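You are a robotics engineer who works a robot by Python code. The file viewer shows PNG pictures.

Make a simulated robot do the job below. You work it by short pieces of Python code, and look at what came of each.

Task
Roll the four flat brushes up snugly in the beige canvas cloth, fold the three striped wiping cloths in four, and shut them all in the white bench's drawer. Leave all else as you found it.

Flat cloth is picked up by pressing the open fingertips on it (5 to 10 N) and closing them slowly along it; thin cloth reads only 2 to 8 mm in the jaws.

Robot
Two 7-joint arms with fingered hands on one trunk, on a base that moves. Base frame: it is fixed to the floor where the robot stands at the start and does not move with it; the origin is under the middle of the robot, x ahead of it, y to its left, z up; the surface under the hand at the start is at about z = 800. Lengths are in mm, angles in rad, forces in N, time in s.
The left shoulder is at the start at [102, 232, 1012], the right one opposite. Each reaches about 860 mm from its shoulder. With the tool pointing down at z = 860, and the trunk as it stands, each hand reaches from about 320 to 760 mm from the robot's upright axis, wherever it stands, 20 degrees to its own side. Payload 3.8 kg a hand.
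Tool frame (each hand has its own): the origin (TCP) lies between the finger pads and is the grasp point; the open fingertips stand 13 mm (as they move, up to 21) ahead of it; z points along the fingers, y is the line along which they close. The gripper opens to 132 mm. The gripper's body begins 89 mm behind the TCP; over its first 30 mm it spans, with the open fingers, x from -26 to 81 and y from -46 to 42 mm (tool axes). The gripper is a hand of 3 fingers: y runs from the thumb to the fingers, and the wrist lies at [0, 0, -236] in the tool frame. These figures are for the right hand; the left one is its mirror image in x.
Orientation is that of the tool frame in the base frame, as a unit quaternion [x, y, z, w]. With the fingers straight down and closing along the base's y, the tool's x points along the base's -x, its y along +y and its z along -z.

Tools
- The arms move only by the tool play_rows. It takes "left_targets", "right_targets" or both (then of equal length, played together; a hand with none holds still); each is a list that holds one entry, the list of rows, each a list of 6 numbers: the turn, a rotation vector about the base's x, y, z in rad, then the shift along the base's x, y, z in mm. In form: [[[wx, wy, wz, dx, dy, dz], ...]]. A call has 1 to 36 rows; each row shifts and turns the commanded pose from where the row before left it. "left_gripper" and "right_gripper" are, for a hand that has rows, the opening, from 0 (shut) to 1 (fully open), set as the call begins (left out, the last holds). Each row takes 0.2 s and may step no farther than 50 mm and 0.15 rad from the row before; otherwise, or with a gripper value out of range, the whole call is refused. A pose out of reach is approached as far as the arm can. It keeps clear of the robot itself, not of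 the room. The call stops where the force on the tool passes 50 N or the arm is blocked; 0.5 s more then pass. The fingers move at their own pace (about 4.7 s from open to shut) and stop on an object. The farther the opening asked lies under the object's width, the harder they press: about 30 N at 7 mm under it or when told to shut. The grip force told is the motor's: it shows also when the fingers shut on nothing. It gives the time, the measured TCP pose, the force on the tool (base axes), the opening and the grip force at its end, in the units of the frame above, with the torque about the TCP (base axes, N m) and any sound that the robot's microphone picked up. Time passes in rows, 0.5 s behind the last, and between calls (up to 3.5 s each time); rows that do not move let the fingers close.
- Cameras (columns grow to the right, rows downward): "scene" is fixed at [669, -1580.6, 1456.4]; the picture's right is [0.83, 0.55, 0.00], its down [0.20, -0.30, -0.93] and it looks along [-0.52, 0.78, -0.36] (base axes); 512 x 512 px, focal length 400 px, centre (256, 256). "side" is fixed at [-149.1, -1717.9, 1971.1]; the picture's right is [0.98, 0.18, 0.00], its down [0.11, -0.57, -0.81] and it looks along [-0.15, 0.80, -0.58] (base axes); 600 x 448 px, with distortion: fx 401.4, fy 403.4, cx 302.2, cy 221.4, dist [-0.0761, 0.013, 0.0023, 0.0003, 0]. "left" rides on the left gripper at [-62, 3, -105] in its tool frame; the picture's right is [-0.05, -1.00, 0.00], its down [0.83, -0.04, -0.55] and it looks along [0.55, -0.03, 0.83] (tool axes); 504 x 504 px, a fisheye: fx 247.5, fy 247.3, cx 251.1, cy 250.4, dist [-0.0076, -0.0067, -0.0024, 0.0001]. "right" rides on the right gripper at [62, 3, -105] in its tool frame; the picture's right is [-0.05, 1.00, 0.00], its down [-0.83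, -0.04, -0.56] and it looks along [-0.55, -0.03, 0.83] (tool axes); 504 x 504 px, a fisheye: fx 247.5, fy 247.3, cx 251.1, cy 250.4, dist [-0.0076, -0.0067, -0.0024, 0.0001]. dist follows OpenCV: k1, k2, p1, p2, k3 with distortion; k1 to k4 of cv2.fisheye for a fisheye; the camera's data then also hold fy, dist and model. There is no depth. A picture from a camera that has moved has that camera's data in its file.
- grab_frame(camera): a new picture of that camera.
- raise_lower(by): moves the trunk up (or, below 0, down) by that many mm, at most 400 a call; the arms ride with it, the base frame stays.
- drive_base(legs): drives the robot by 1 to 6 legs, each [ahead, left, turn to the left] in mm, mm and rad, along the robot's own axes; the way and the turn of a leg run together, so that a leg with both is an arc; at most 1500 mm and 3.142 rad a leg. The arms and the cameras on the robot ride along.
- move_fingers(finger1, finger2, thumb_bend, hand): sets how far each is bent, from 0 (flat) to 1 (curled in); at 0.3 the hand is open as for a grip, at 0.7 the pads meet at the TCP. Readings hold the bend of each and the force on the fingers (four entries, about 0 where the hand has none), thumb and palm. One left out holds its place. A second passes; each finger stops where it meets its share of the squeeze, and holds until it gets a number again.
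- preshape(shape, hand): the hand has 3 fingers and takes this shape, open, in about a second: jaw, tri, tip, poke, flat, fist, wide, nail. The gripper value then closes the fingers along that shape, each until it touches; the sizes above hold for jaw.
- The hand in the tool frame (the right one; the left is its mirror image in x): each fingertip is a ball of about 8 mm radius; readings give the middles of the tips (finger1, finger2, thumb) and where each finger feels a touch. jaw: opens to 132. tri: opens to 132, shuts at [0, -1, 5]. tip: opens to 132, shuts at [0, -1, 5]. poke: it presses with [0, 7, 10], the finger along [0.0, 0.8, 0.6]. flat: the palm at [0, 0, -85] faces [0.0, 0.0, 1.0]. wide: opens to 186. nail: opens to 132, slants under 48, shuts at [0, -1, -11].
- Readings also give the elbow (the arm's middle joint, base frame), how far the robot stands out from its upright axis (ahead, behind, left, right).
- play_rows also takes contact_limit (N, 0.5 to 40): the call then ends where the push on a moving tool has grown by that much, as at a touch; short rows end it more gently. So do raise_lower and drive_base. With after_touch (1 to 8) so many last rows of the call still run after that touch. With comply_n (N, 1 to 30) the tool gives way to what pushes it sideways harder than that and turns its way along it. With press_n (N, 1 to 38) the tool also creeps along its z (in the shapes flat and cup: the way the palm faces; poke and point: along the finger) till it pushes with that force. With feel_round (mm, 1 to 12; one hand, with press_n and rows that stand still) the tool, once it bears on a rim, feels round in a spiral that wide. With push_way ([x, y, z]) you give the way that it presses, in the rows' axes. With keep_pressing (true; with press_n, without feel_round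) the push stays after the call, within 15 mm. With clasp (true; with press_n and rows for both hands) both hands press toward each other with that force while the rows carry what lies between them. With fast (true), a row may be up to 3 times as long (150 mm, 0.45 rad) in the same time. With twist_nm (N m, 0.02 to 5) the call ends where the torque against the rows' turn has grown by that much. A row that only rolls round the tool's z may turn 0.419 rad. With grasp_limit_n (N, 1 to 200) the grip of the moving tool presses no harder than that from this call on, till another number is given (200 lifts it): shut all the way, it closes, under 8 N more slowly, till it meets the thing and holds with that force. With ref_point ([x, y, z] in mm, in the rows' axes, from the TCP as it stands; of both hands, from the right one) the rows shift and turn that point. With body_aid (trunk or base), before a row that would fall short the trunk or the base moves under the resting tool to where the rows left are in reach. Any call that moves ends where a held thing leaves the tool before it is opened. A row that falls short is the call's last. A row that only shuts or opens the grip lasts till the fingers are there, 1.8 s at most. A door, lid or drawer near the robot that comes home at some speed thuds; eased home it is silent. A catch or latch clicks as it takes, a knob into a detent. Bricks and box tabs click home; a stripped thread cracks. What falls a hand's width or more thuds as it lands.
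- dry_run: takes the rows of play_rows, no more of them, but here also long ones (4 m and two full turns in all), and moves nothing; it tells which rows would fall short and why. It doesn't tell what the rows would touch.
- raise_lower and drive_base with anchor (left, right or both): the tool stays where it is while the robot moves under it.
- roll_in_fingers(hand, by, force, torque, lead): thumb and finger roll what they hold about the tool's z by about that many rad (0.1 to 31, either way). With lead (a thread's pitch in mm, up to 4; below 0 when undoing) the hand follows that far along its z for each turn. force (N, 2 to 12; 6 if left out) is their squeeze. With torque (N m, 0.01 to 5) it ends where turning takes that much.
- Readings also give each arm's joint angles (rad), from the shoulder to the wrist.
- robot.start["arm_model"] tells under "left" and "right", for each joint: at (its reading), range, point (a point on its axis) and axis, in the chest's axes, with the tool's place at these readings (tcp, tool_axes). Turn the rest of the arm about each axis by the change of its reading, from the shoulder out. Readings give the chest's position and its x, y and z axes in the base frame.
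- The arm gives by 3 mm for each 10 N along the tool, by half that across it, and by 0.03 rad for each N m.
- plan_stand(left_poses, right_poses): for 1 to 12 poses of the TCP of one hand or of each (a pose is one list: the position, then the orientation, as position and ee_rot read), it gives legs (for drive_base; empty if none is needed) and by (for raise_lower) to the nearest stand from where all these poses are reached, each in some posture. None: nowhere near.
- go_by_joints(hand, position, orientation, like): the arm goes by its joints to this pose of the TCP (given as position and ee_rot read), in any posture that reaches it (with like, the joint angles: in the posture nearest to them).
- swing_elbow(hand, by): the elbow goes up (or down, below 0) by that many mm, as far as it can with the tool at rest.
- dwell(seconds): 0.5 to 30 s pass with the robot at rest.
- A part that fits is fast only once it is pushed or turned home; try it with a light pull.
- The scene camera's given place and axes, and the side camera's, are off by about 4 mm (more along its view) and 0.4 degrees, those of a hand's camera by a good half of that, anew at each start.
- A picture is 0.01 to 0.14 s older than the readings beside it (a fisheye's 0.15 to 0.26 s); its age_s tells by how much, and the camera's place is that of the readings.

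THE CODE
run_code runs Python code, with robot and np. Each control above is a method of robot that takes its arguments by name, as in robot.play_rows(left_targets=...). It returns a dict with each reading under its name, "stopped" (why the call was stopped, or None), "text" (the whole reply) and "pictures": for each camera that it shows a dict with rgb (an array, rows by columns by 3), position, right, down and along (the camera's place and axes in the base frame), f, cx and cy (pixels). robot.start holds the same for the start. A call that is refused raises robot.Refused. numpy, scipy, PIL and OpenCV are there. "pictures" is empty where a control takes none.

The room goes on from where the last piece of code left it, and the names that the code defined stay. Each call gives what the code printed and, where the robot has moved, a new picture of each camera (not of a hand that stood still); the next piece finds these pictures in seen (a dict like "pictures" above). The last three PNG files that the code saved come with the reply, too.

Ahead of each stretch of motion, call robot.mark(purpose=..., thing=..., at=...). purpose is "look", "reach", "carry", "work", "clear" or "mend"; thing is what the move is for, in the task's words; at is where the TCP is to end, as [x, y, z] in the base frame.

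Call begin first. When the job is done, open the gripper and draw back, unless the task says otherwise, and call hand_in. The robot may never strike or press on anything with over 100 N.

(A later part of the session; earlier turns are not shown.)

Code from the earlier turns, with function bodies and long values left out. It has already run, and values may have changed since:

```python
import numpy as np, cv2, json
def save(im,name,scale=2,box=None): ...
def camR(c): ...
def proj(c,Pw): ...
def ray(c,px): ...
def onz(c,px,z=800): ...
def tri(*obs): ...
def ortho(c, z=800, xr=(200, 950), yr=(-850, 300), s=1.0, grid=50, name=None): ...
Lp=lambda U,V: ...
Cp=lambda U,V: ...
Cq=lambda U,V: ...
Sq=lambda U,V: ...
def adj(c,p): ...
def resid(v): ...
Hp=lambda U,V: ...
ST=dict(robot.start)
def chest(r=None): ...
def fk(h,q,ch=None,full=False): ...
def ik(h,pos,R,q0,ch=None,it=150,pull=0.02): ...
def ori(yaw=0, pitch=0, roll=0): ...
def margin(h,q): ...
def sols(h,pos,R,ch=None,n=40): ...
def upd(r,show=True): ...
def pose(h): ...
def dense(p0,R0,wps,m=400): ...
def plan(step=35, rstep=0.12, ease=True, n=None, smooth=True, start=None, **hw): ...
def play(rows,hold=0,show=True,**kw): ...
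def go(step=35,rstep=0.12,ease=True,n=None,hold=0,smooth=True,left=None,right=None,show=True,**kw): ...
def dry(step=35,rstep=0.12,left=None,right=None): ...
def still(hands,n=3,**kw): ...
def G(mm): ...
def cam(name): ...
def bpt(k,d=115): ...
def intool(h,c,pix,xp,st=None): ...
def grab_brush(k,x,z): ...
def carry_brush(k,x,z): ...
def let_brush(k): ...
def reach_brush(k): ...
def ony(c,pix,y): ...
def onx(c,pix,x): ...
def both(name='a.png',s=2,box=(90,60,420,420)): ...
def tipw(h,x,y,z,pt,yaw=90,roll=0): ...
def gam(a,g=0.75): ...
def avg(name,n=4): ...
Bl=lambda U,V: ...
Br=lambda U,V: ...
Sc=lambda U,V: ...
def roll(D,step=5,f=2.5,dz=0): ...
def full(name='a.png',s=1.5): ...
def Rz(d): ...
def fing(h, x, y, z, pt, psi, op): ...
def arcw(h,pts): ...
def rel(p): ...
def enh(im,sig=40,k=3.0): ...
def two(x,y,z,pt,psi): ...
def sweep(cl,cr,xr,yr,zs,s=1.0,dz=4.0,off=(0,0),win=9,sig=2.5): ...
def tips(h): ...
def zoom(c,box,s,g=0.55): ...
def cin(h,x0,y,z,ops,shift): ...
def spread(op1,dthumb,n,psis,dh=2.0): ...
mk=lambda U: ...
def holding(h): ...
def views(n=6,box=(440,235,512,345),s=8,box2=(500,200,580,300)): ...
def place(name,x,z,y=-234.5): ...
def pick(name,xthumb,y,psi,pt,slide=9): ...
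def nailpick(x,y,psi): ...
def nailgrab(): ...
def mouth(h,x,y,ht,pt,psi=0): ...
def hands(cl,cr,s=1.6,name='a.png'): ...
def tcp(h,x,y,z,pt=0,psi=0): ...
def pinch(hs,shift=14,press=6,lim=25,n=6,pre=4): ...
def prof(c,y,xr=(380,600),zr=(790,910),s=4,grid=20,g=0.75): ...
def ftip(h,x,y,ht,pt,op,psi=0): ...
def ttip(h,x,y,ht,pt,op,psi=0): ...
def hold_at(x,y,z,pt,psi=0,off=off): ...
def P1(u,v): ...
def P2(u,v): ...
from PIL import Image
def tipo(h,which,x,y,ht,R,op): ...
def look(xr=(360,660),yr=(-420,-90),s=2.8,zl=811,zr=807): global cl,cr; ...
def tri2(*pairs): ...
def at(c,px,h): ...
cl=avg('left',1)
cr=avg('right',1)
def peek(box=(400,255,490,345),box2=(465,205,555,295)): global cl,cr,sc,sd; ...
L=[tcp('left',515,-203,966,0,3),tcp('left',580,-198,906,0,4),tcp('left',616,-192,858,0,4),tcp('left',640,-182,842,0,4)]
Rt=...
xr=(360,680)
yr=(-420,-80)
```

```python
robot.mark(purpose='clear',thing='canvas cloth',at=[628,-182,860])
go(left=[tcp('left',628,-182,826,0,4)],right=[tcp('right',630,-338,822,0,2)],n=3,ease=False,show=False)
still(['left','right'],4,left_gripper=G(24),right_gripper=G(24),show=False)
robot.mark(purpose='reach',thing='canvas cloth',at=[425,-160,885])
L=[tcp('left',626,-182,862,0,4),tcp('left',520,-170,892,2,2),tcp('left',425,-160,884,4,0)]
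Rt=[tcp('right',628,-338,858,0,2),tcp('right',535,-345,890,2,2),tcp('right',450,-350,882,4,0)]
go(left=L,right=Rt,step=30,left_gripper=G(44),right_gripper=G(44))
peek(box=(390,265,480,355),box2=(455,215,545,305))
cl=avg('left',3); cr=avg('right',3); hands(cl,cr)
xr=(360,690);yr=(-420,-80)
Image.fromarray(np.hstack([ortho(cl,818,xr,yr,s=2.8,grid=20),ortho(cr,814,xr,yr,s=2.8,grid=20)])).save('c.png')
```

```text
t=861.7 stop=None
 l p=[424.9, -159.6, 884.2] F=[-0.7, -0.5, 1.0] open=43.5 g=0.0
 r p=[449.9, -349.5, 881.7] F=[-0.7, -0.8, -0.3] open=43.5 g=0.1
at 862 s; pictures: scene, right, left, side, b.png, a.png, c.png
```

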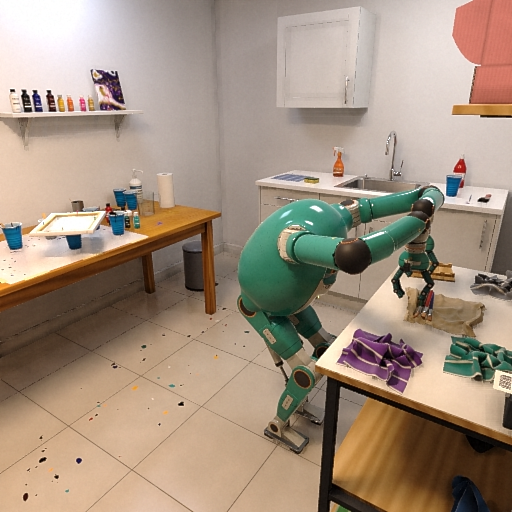

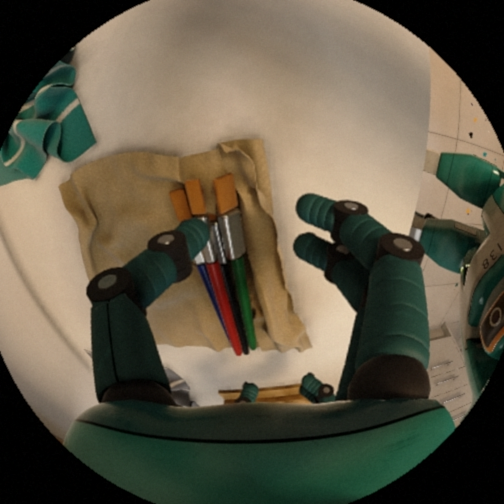

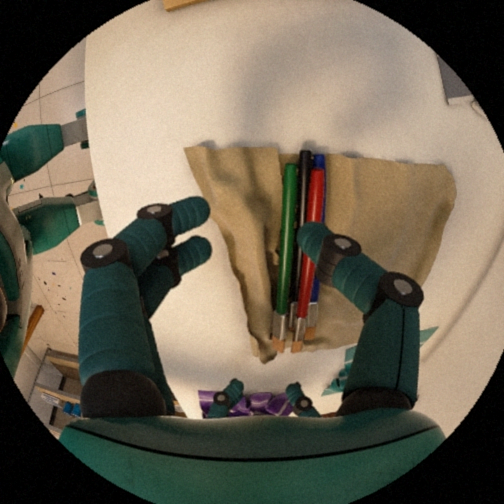

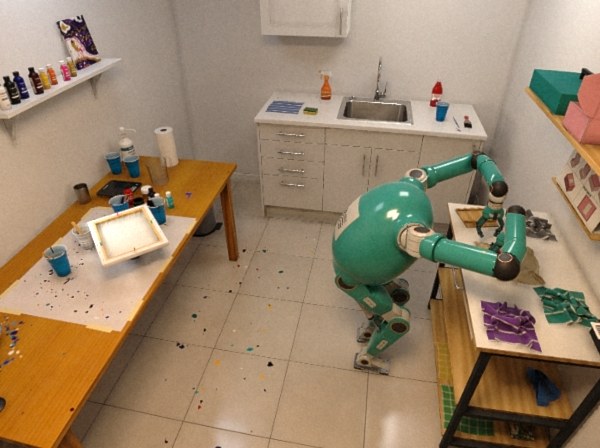

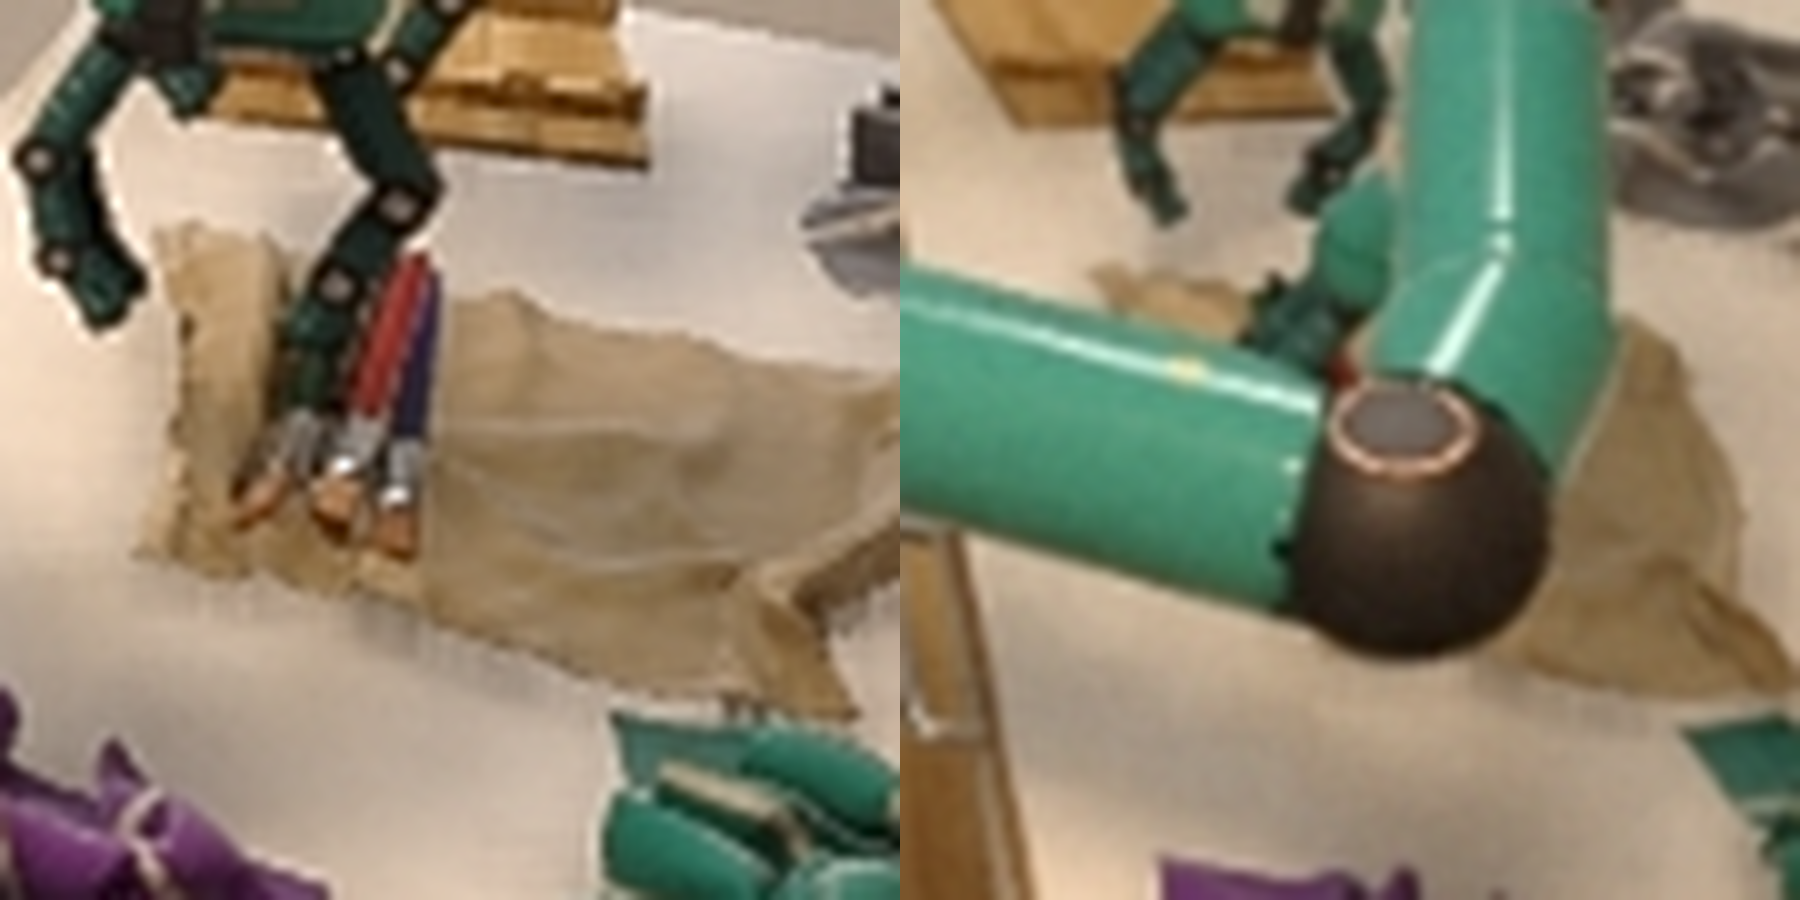

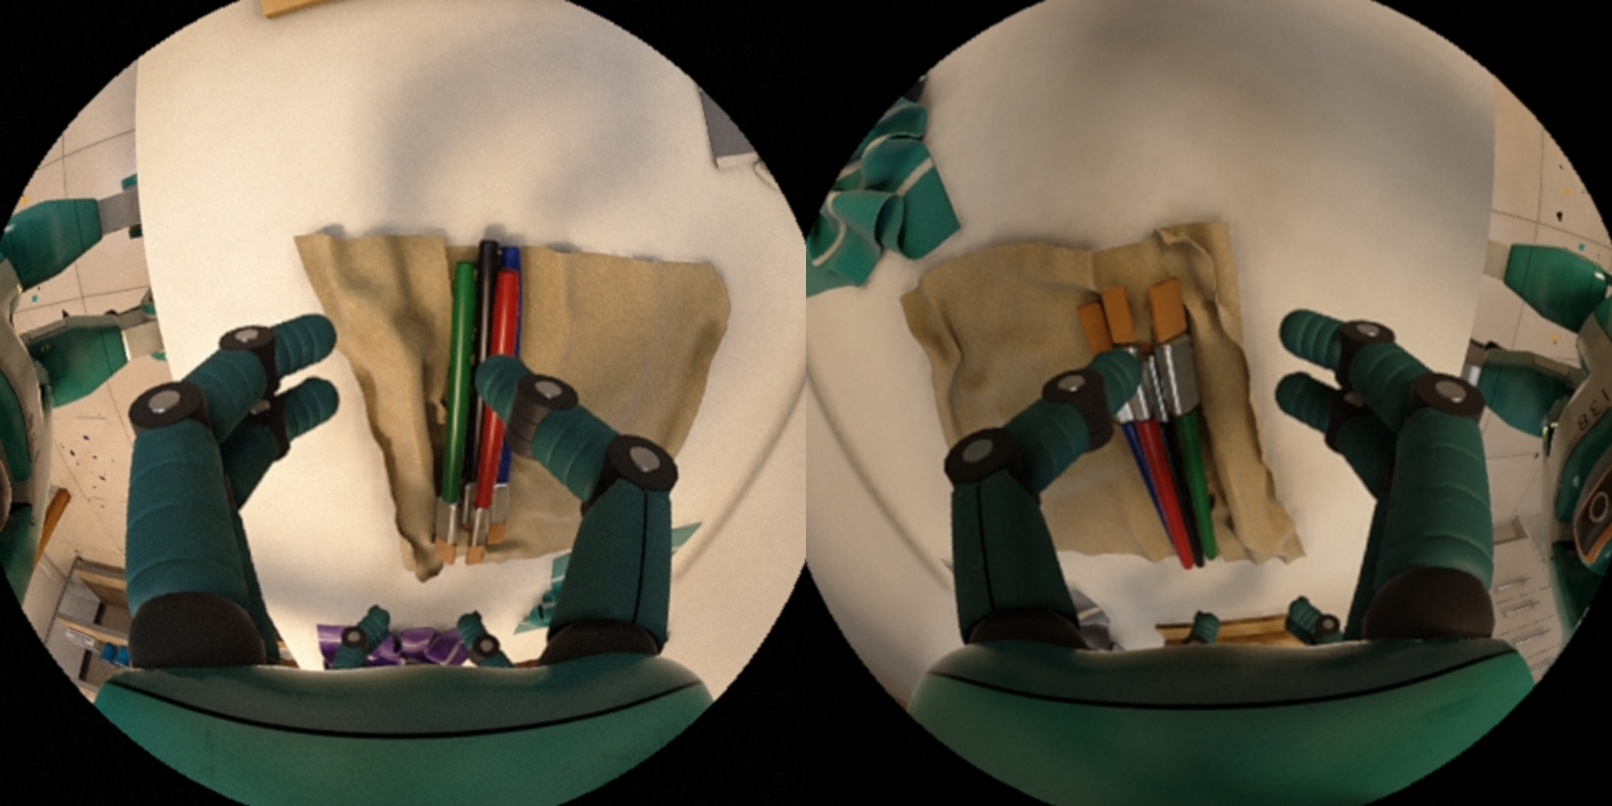

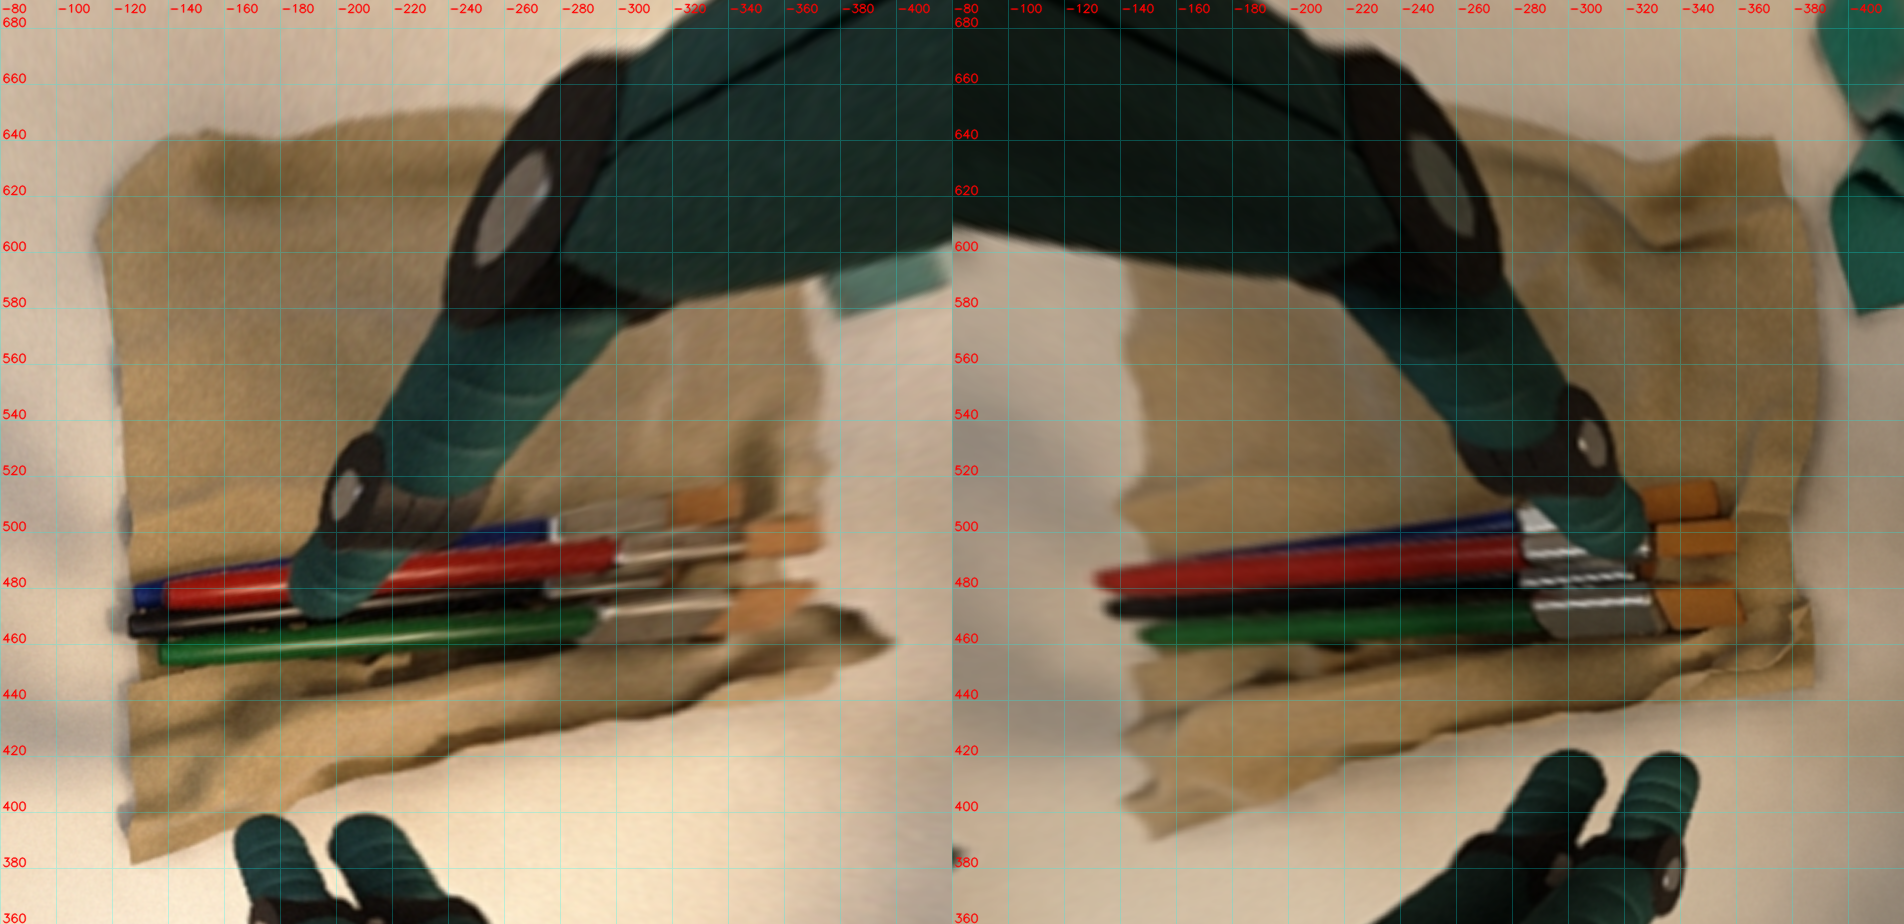

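```python
robot.mark(purpose='reach',thing='canvas cloth',at=[425,-168,821])
go(left=[ftip('left',396,-181,40,4,28,16),ftip('left',395,-181,20,3,28,20),ftip('left',395,-181,8.5,2,28,20)],step=18,left_gripper=G(28),show=False)
print(tips('left').round(1),ST['left_finger forces'])
cl=avg('left',1); cr=avg('right',1); hands(cl,cr)
```

```text
[[ 388.  -171.3  815.4]
 [ 396.5 -192.8  815.4]
 [ 434.5 -166.8  818.1]] [0.1, 0.0, 0.0, 0.1, 0.0, 0.0]
at 863 s; pictures: scene, left, side, a.png
```

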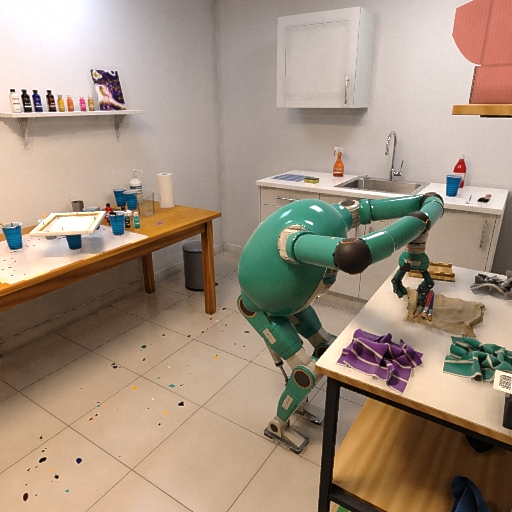

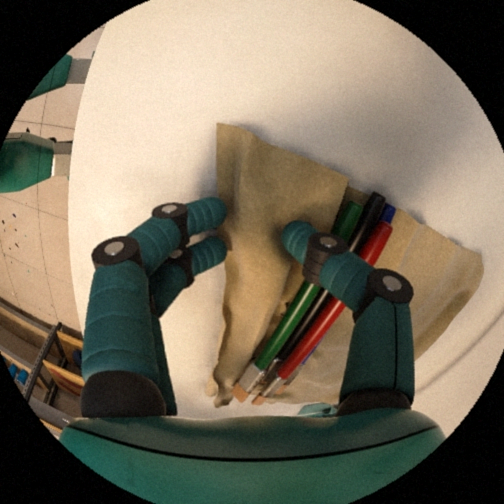

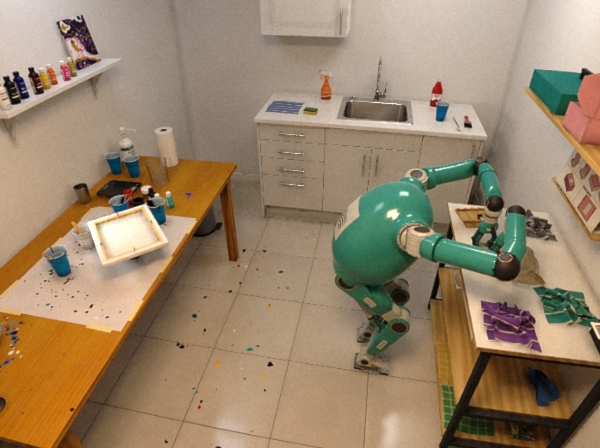

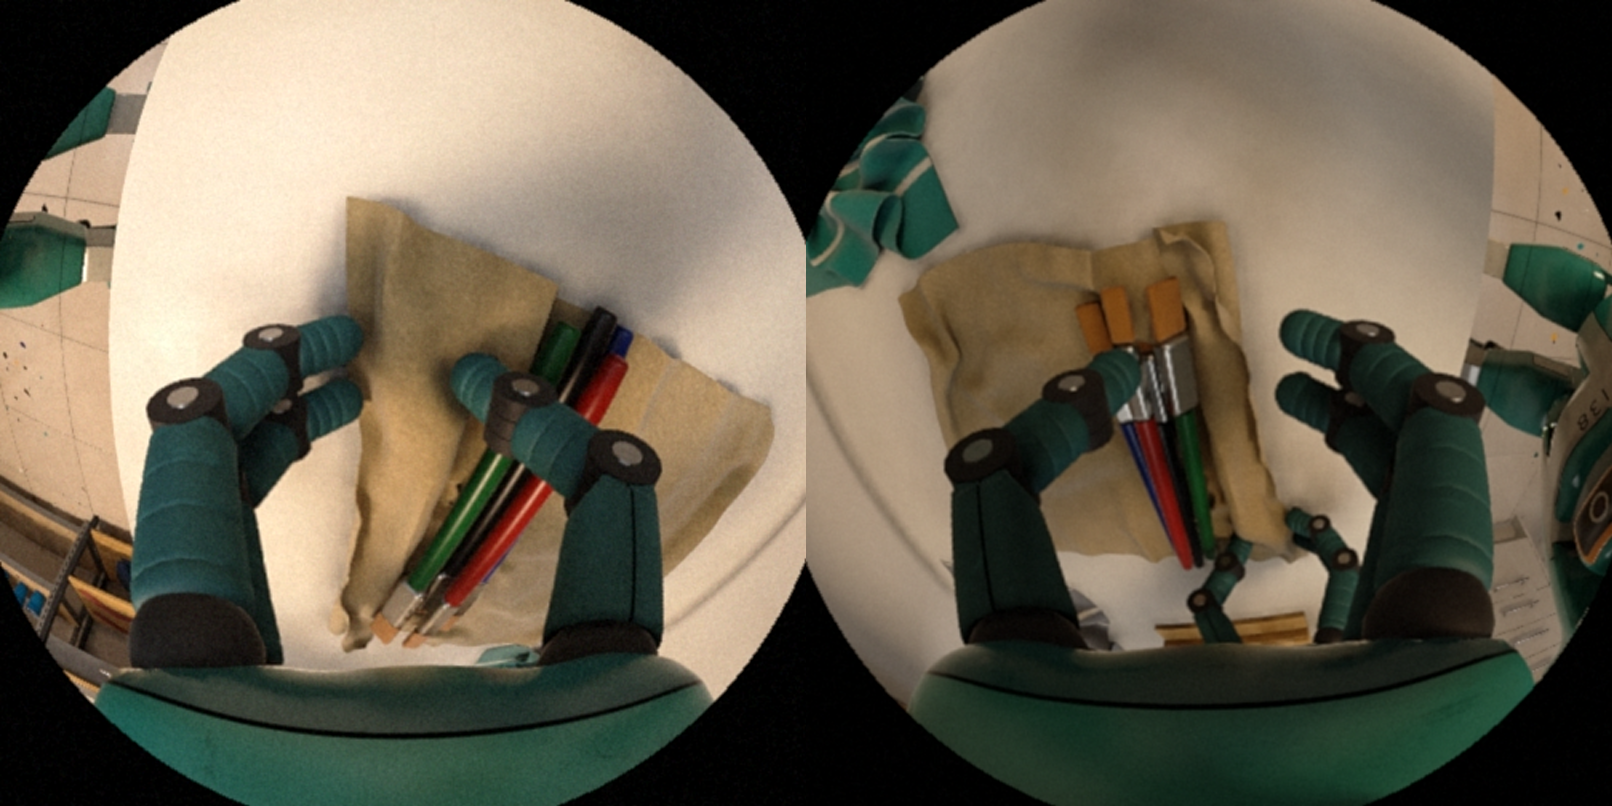

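```python
go(left=[ftip('left',395,-181,7.8,0,28,20)],n=1,ease=False,show=False)
pinch(['left'],shift=-5,press=5,lim=25,n=6,pre=2)
print(ST['left_fingertips'])
if holding('left')>3:
    robot.mark(purpose='work',thing='canvas cloth',at=[432,-168,878])
    go(left=[tcp('left',418,-171,845,0,16),tcp('left',432,-168,878,0,10)],step=13)
    print(holding('left'))
peek(box=(390,265,480,355),box2=(455,215,545,305))
```

```text
left pressed [[388.4, -169.9, 815.0], [397.0, -191.4, 815.0], [434.9, -165.1, 815.9]] [0.0, 0.0, 0.0, 0.0, 0.2, 0.0] [-0.7, 0.9, 5.7]
t=868.0 stop=None
 l p=[416.9, -171.5, 820.2] F=[-1.4, -0.3, 3.9] open=0.0 g=24.8
 r p=[449.7, -349.4, 881.8] F=[-0.4, -0.6, 0.1] open=43.5 g=0.1
holding [10.4]
[[-12.0, 3.4, 5.5], [11.8, 3.7, 5.6], [-0.4, -6.9, 4.5]]
t=869.8 stop=None
 l p=[432.7, -167.4, 876.7] F=[-0.1, -0.1, 0.7] open=0.0 g=25.2
 r p=[450.0, -349.4, 881.6] F=[-0.4, -0.6, 0.1] open=43.5 g=0.0
10.1
at 870 s; pictures: scene, left, side, a.png, b.png
```

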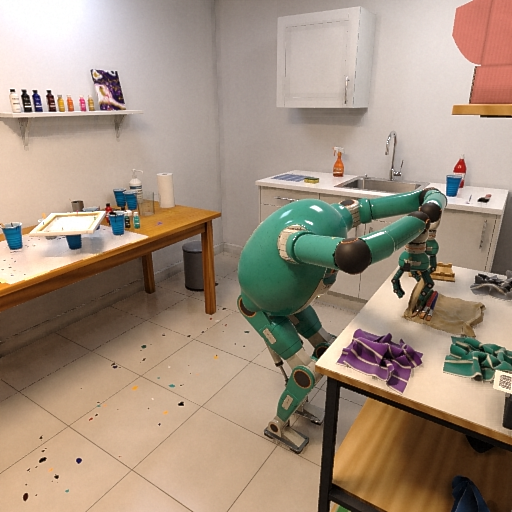

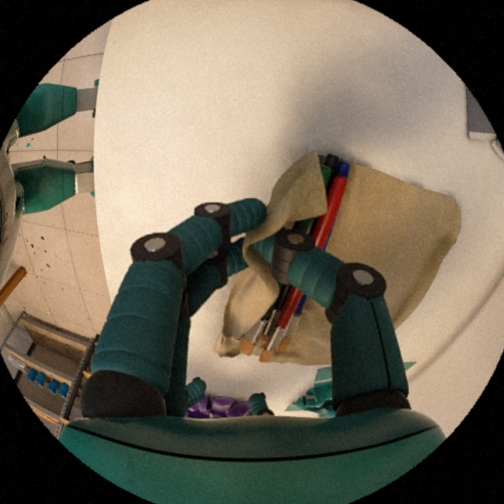

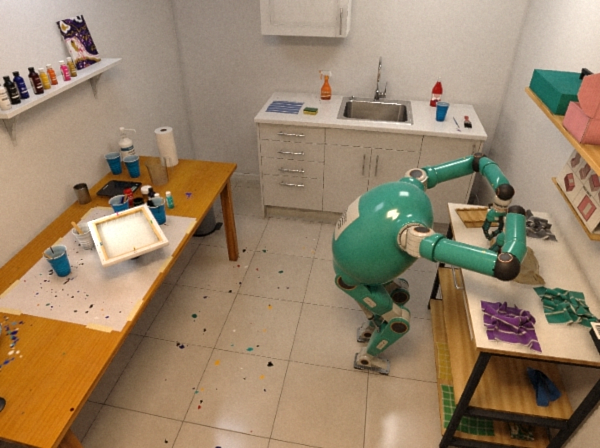

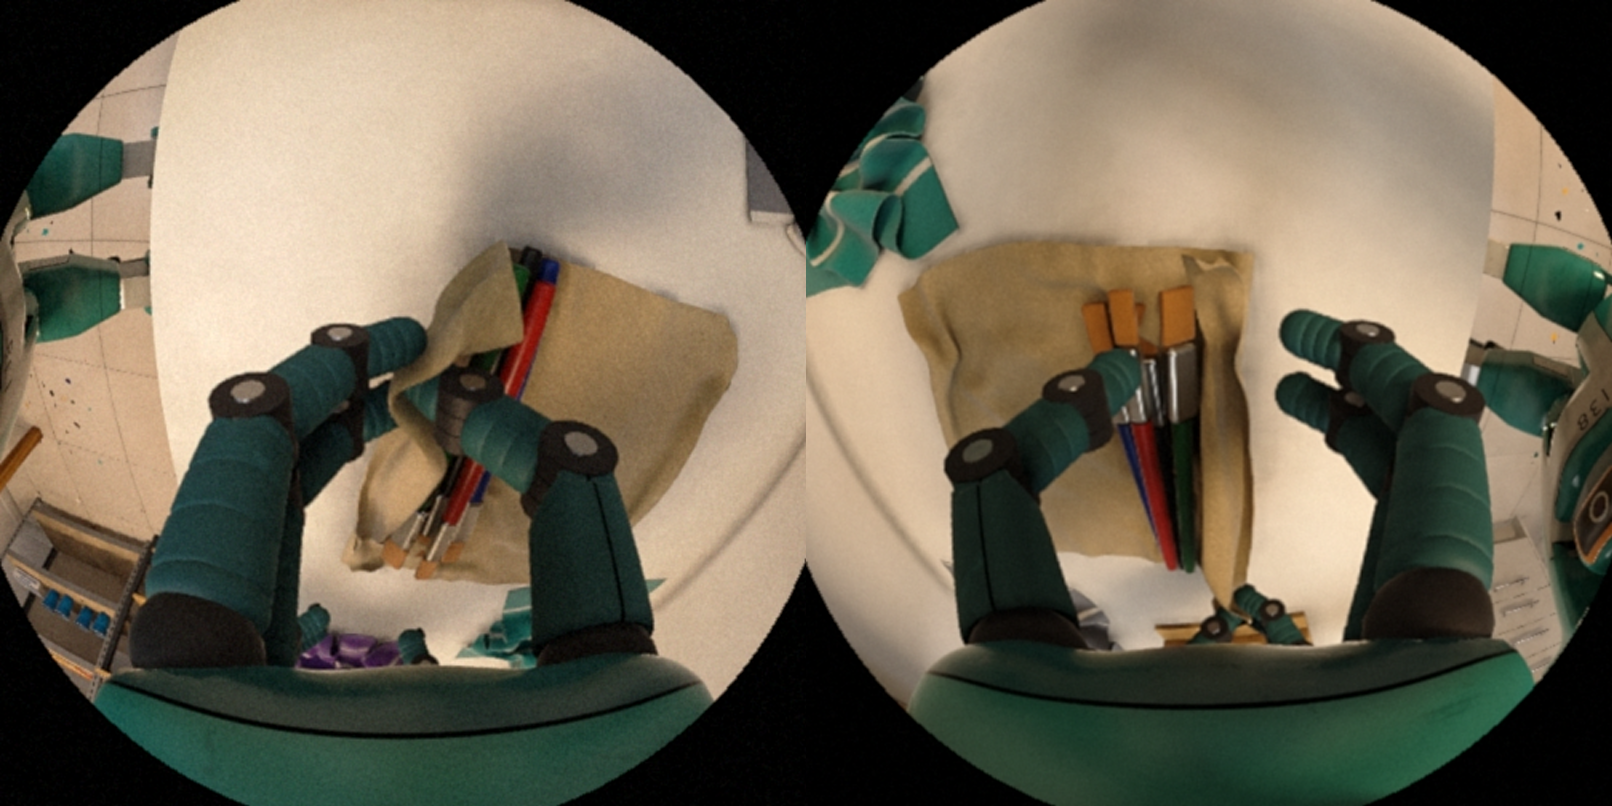

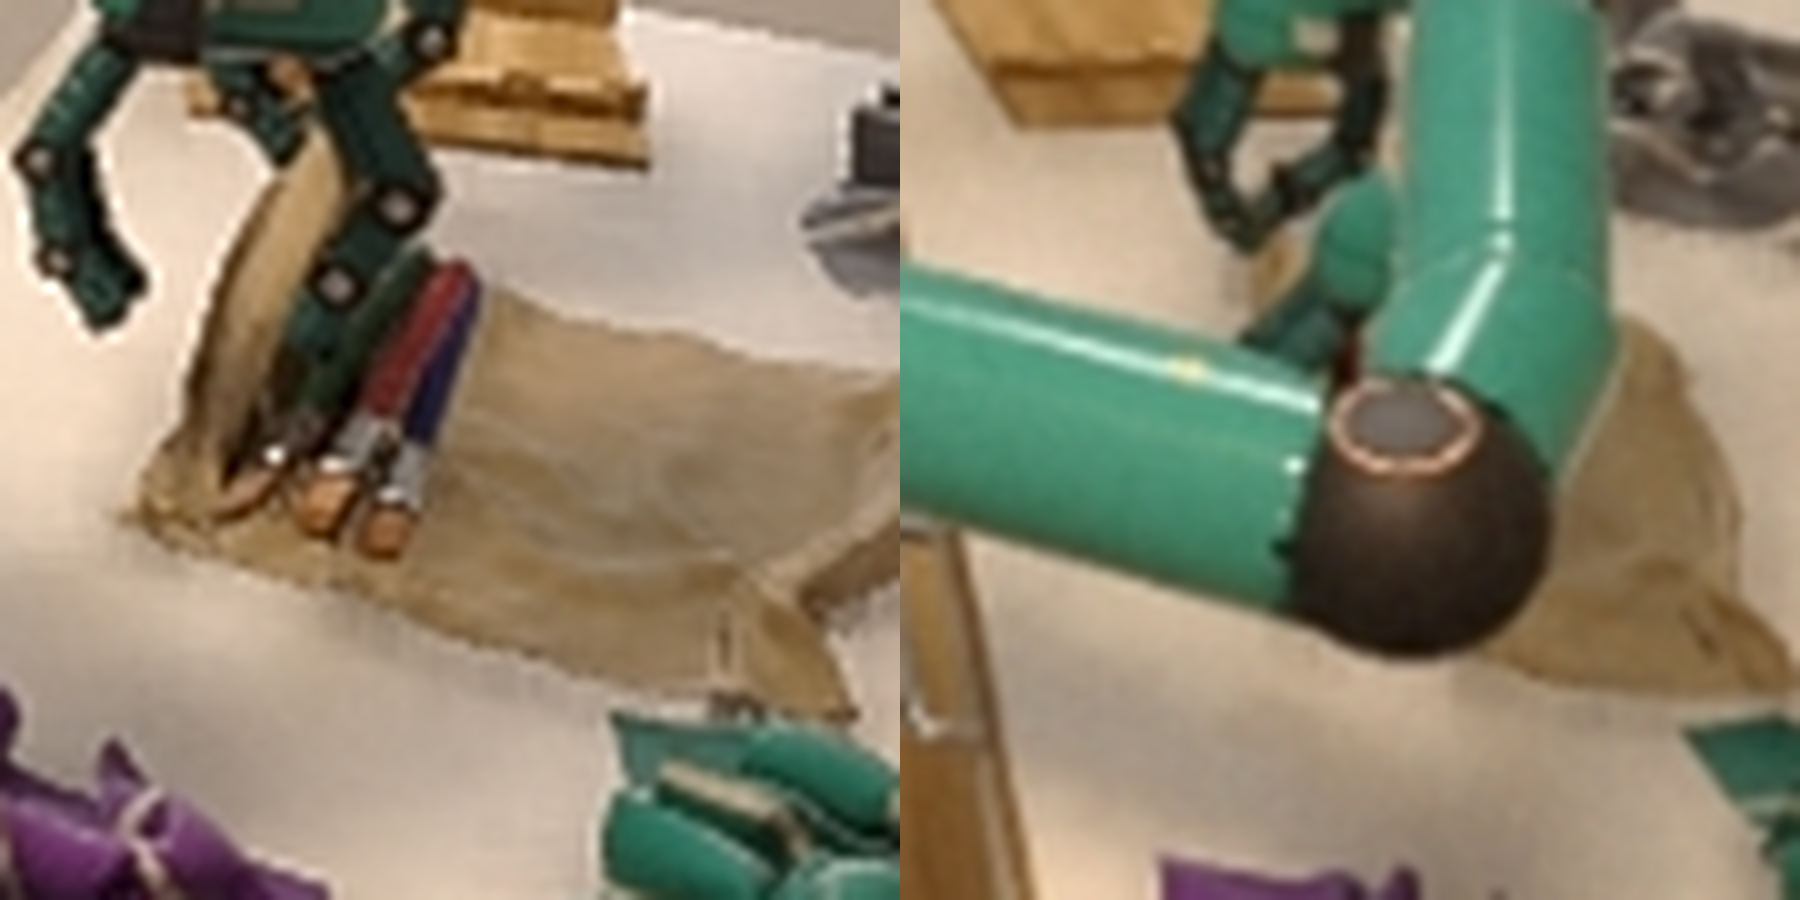

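```python
xr=(400,560);yr=(-420,-90)
Image.fromarray(np.vstack([ortho(cl,816,xr,yr,s=4,grid=20),ortho(cr,816,xr,yr,s=4,grid=20)])).save('c.png')
```

```text
at 870 s; pictures: c.png
```

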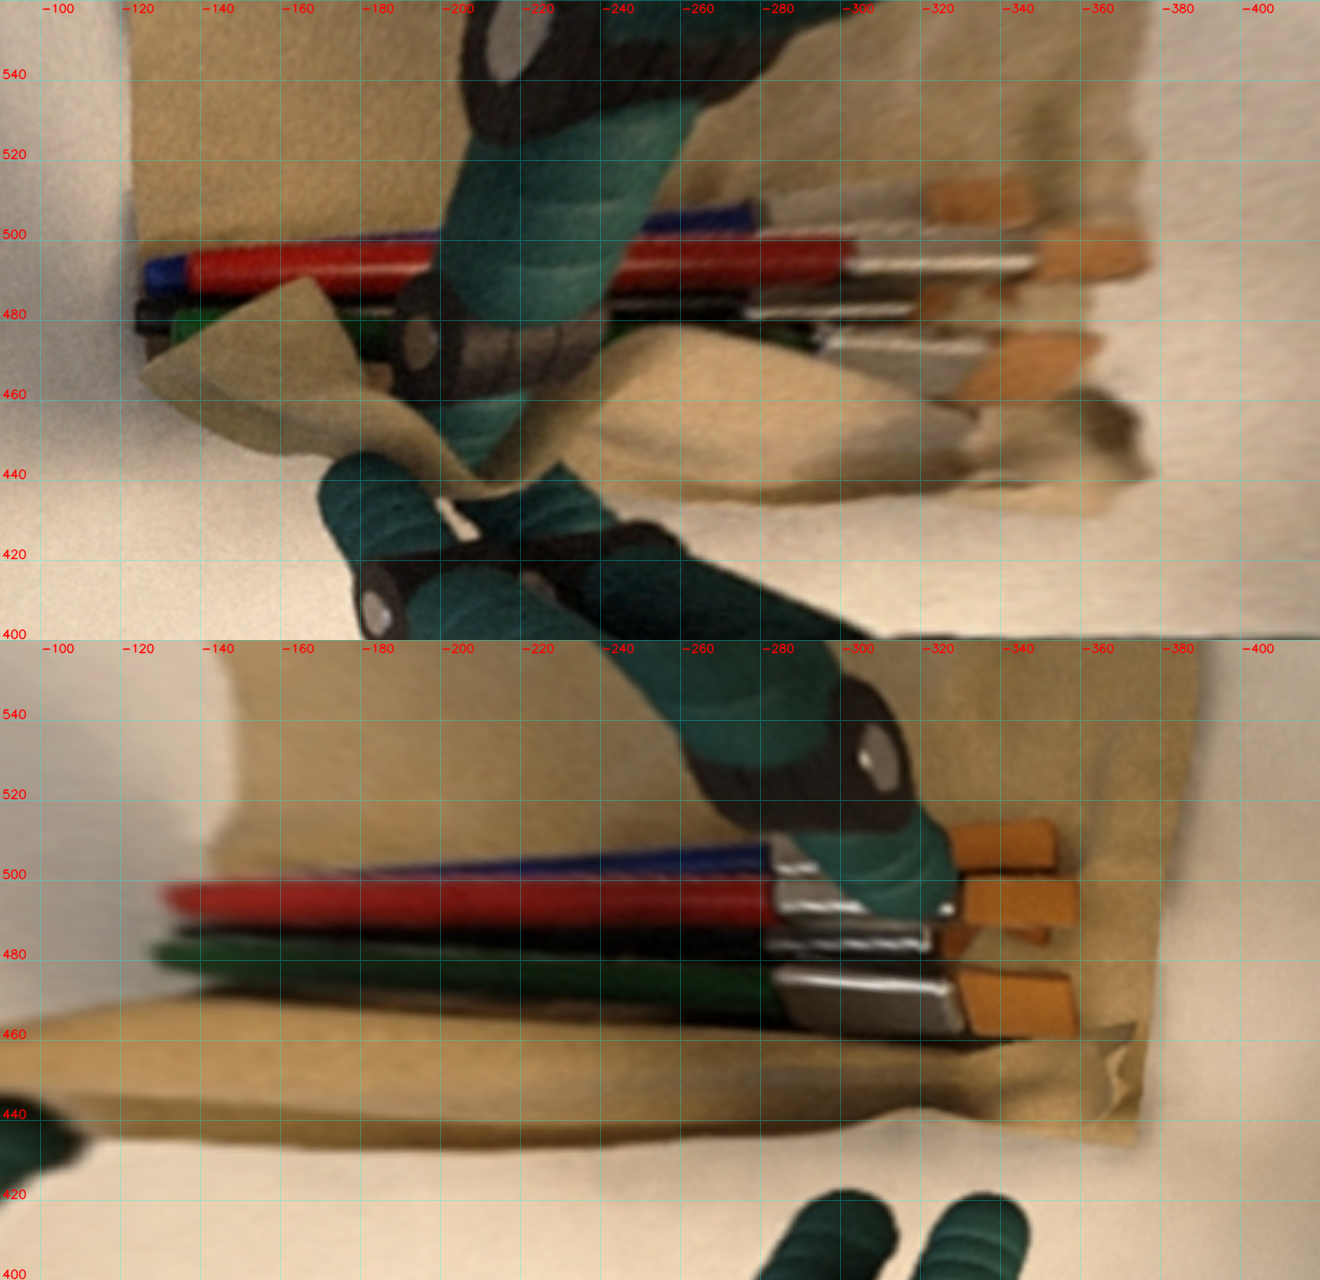

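```python
robot.mark(purpose='work',thing='canvas cloth',at=[478,-166,890])
L=[tcp('left',455,-166,888,0,6),tcp('left',478,-166,890,0,2)]
Rt=[tcp('right',448,-335,876,8,0),tcp('right',446,-322,868,12,0)]
go(left=L,right=Rt,step=11,right_gripper=G(36))
print(holding('left'))
peek(box=(390,265,480,355),box2=(455,215,545,305))
xr=(400,560);yr=(-420,-90)
Image.fromarray(np.vstack([ortho(cl,829,xr,yr,s=4,grid=20),ortho(cr,825,xr,yr,s=4,grid=20)])).save('c.png')
```

```text
t=871.6 stop=None
 l p=[478.2, -166.3, 889.8] F=[-0.3, 0.0, 0.7] open=0.0 g=24.8
 r p=[445.6, -322.1, 867.8] F=[-0.6, -0.5, -0.2] open=35.4 g=0.1
9.6
at 872 s; pictures: scene, right, left, side, a.png, b.png, c.png
```

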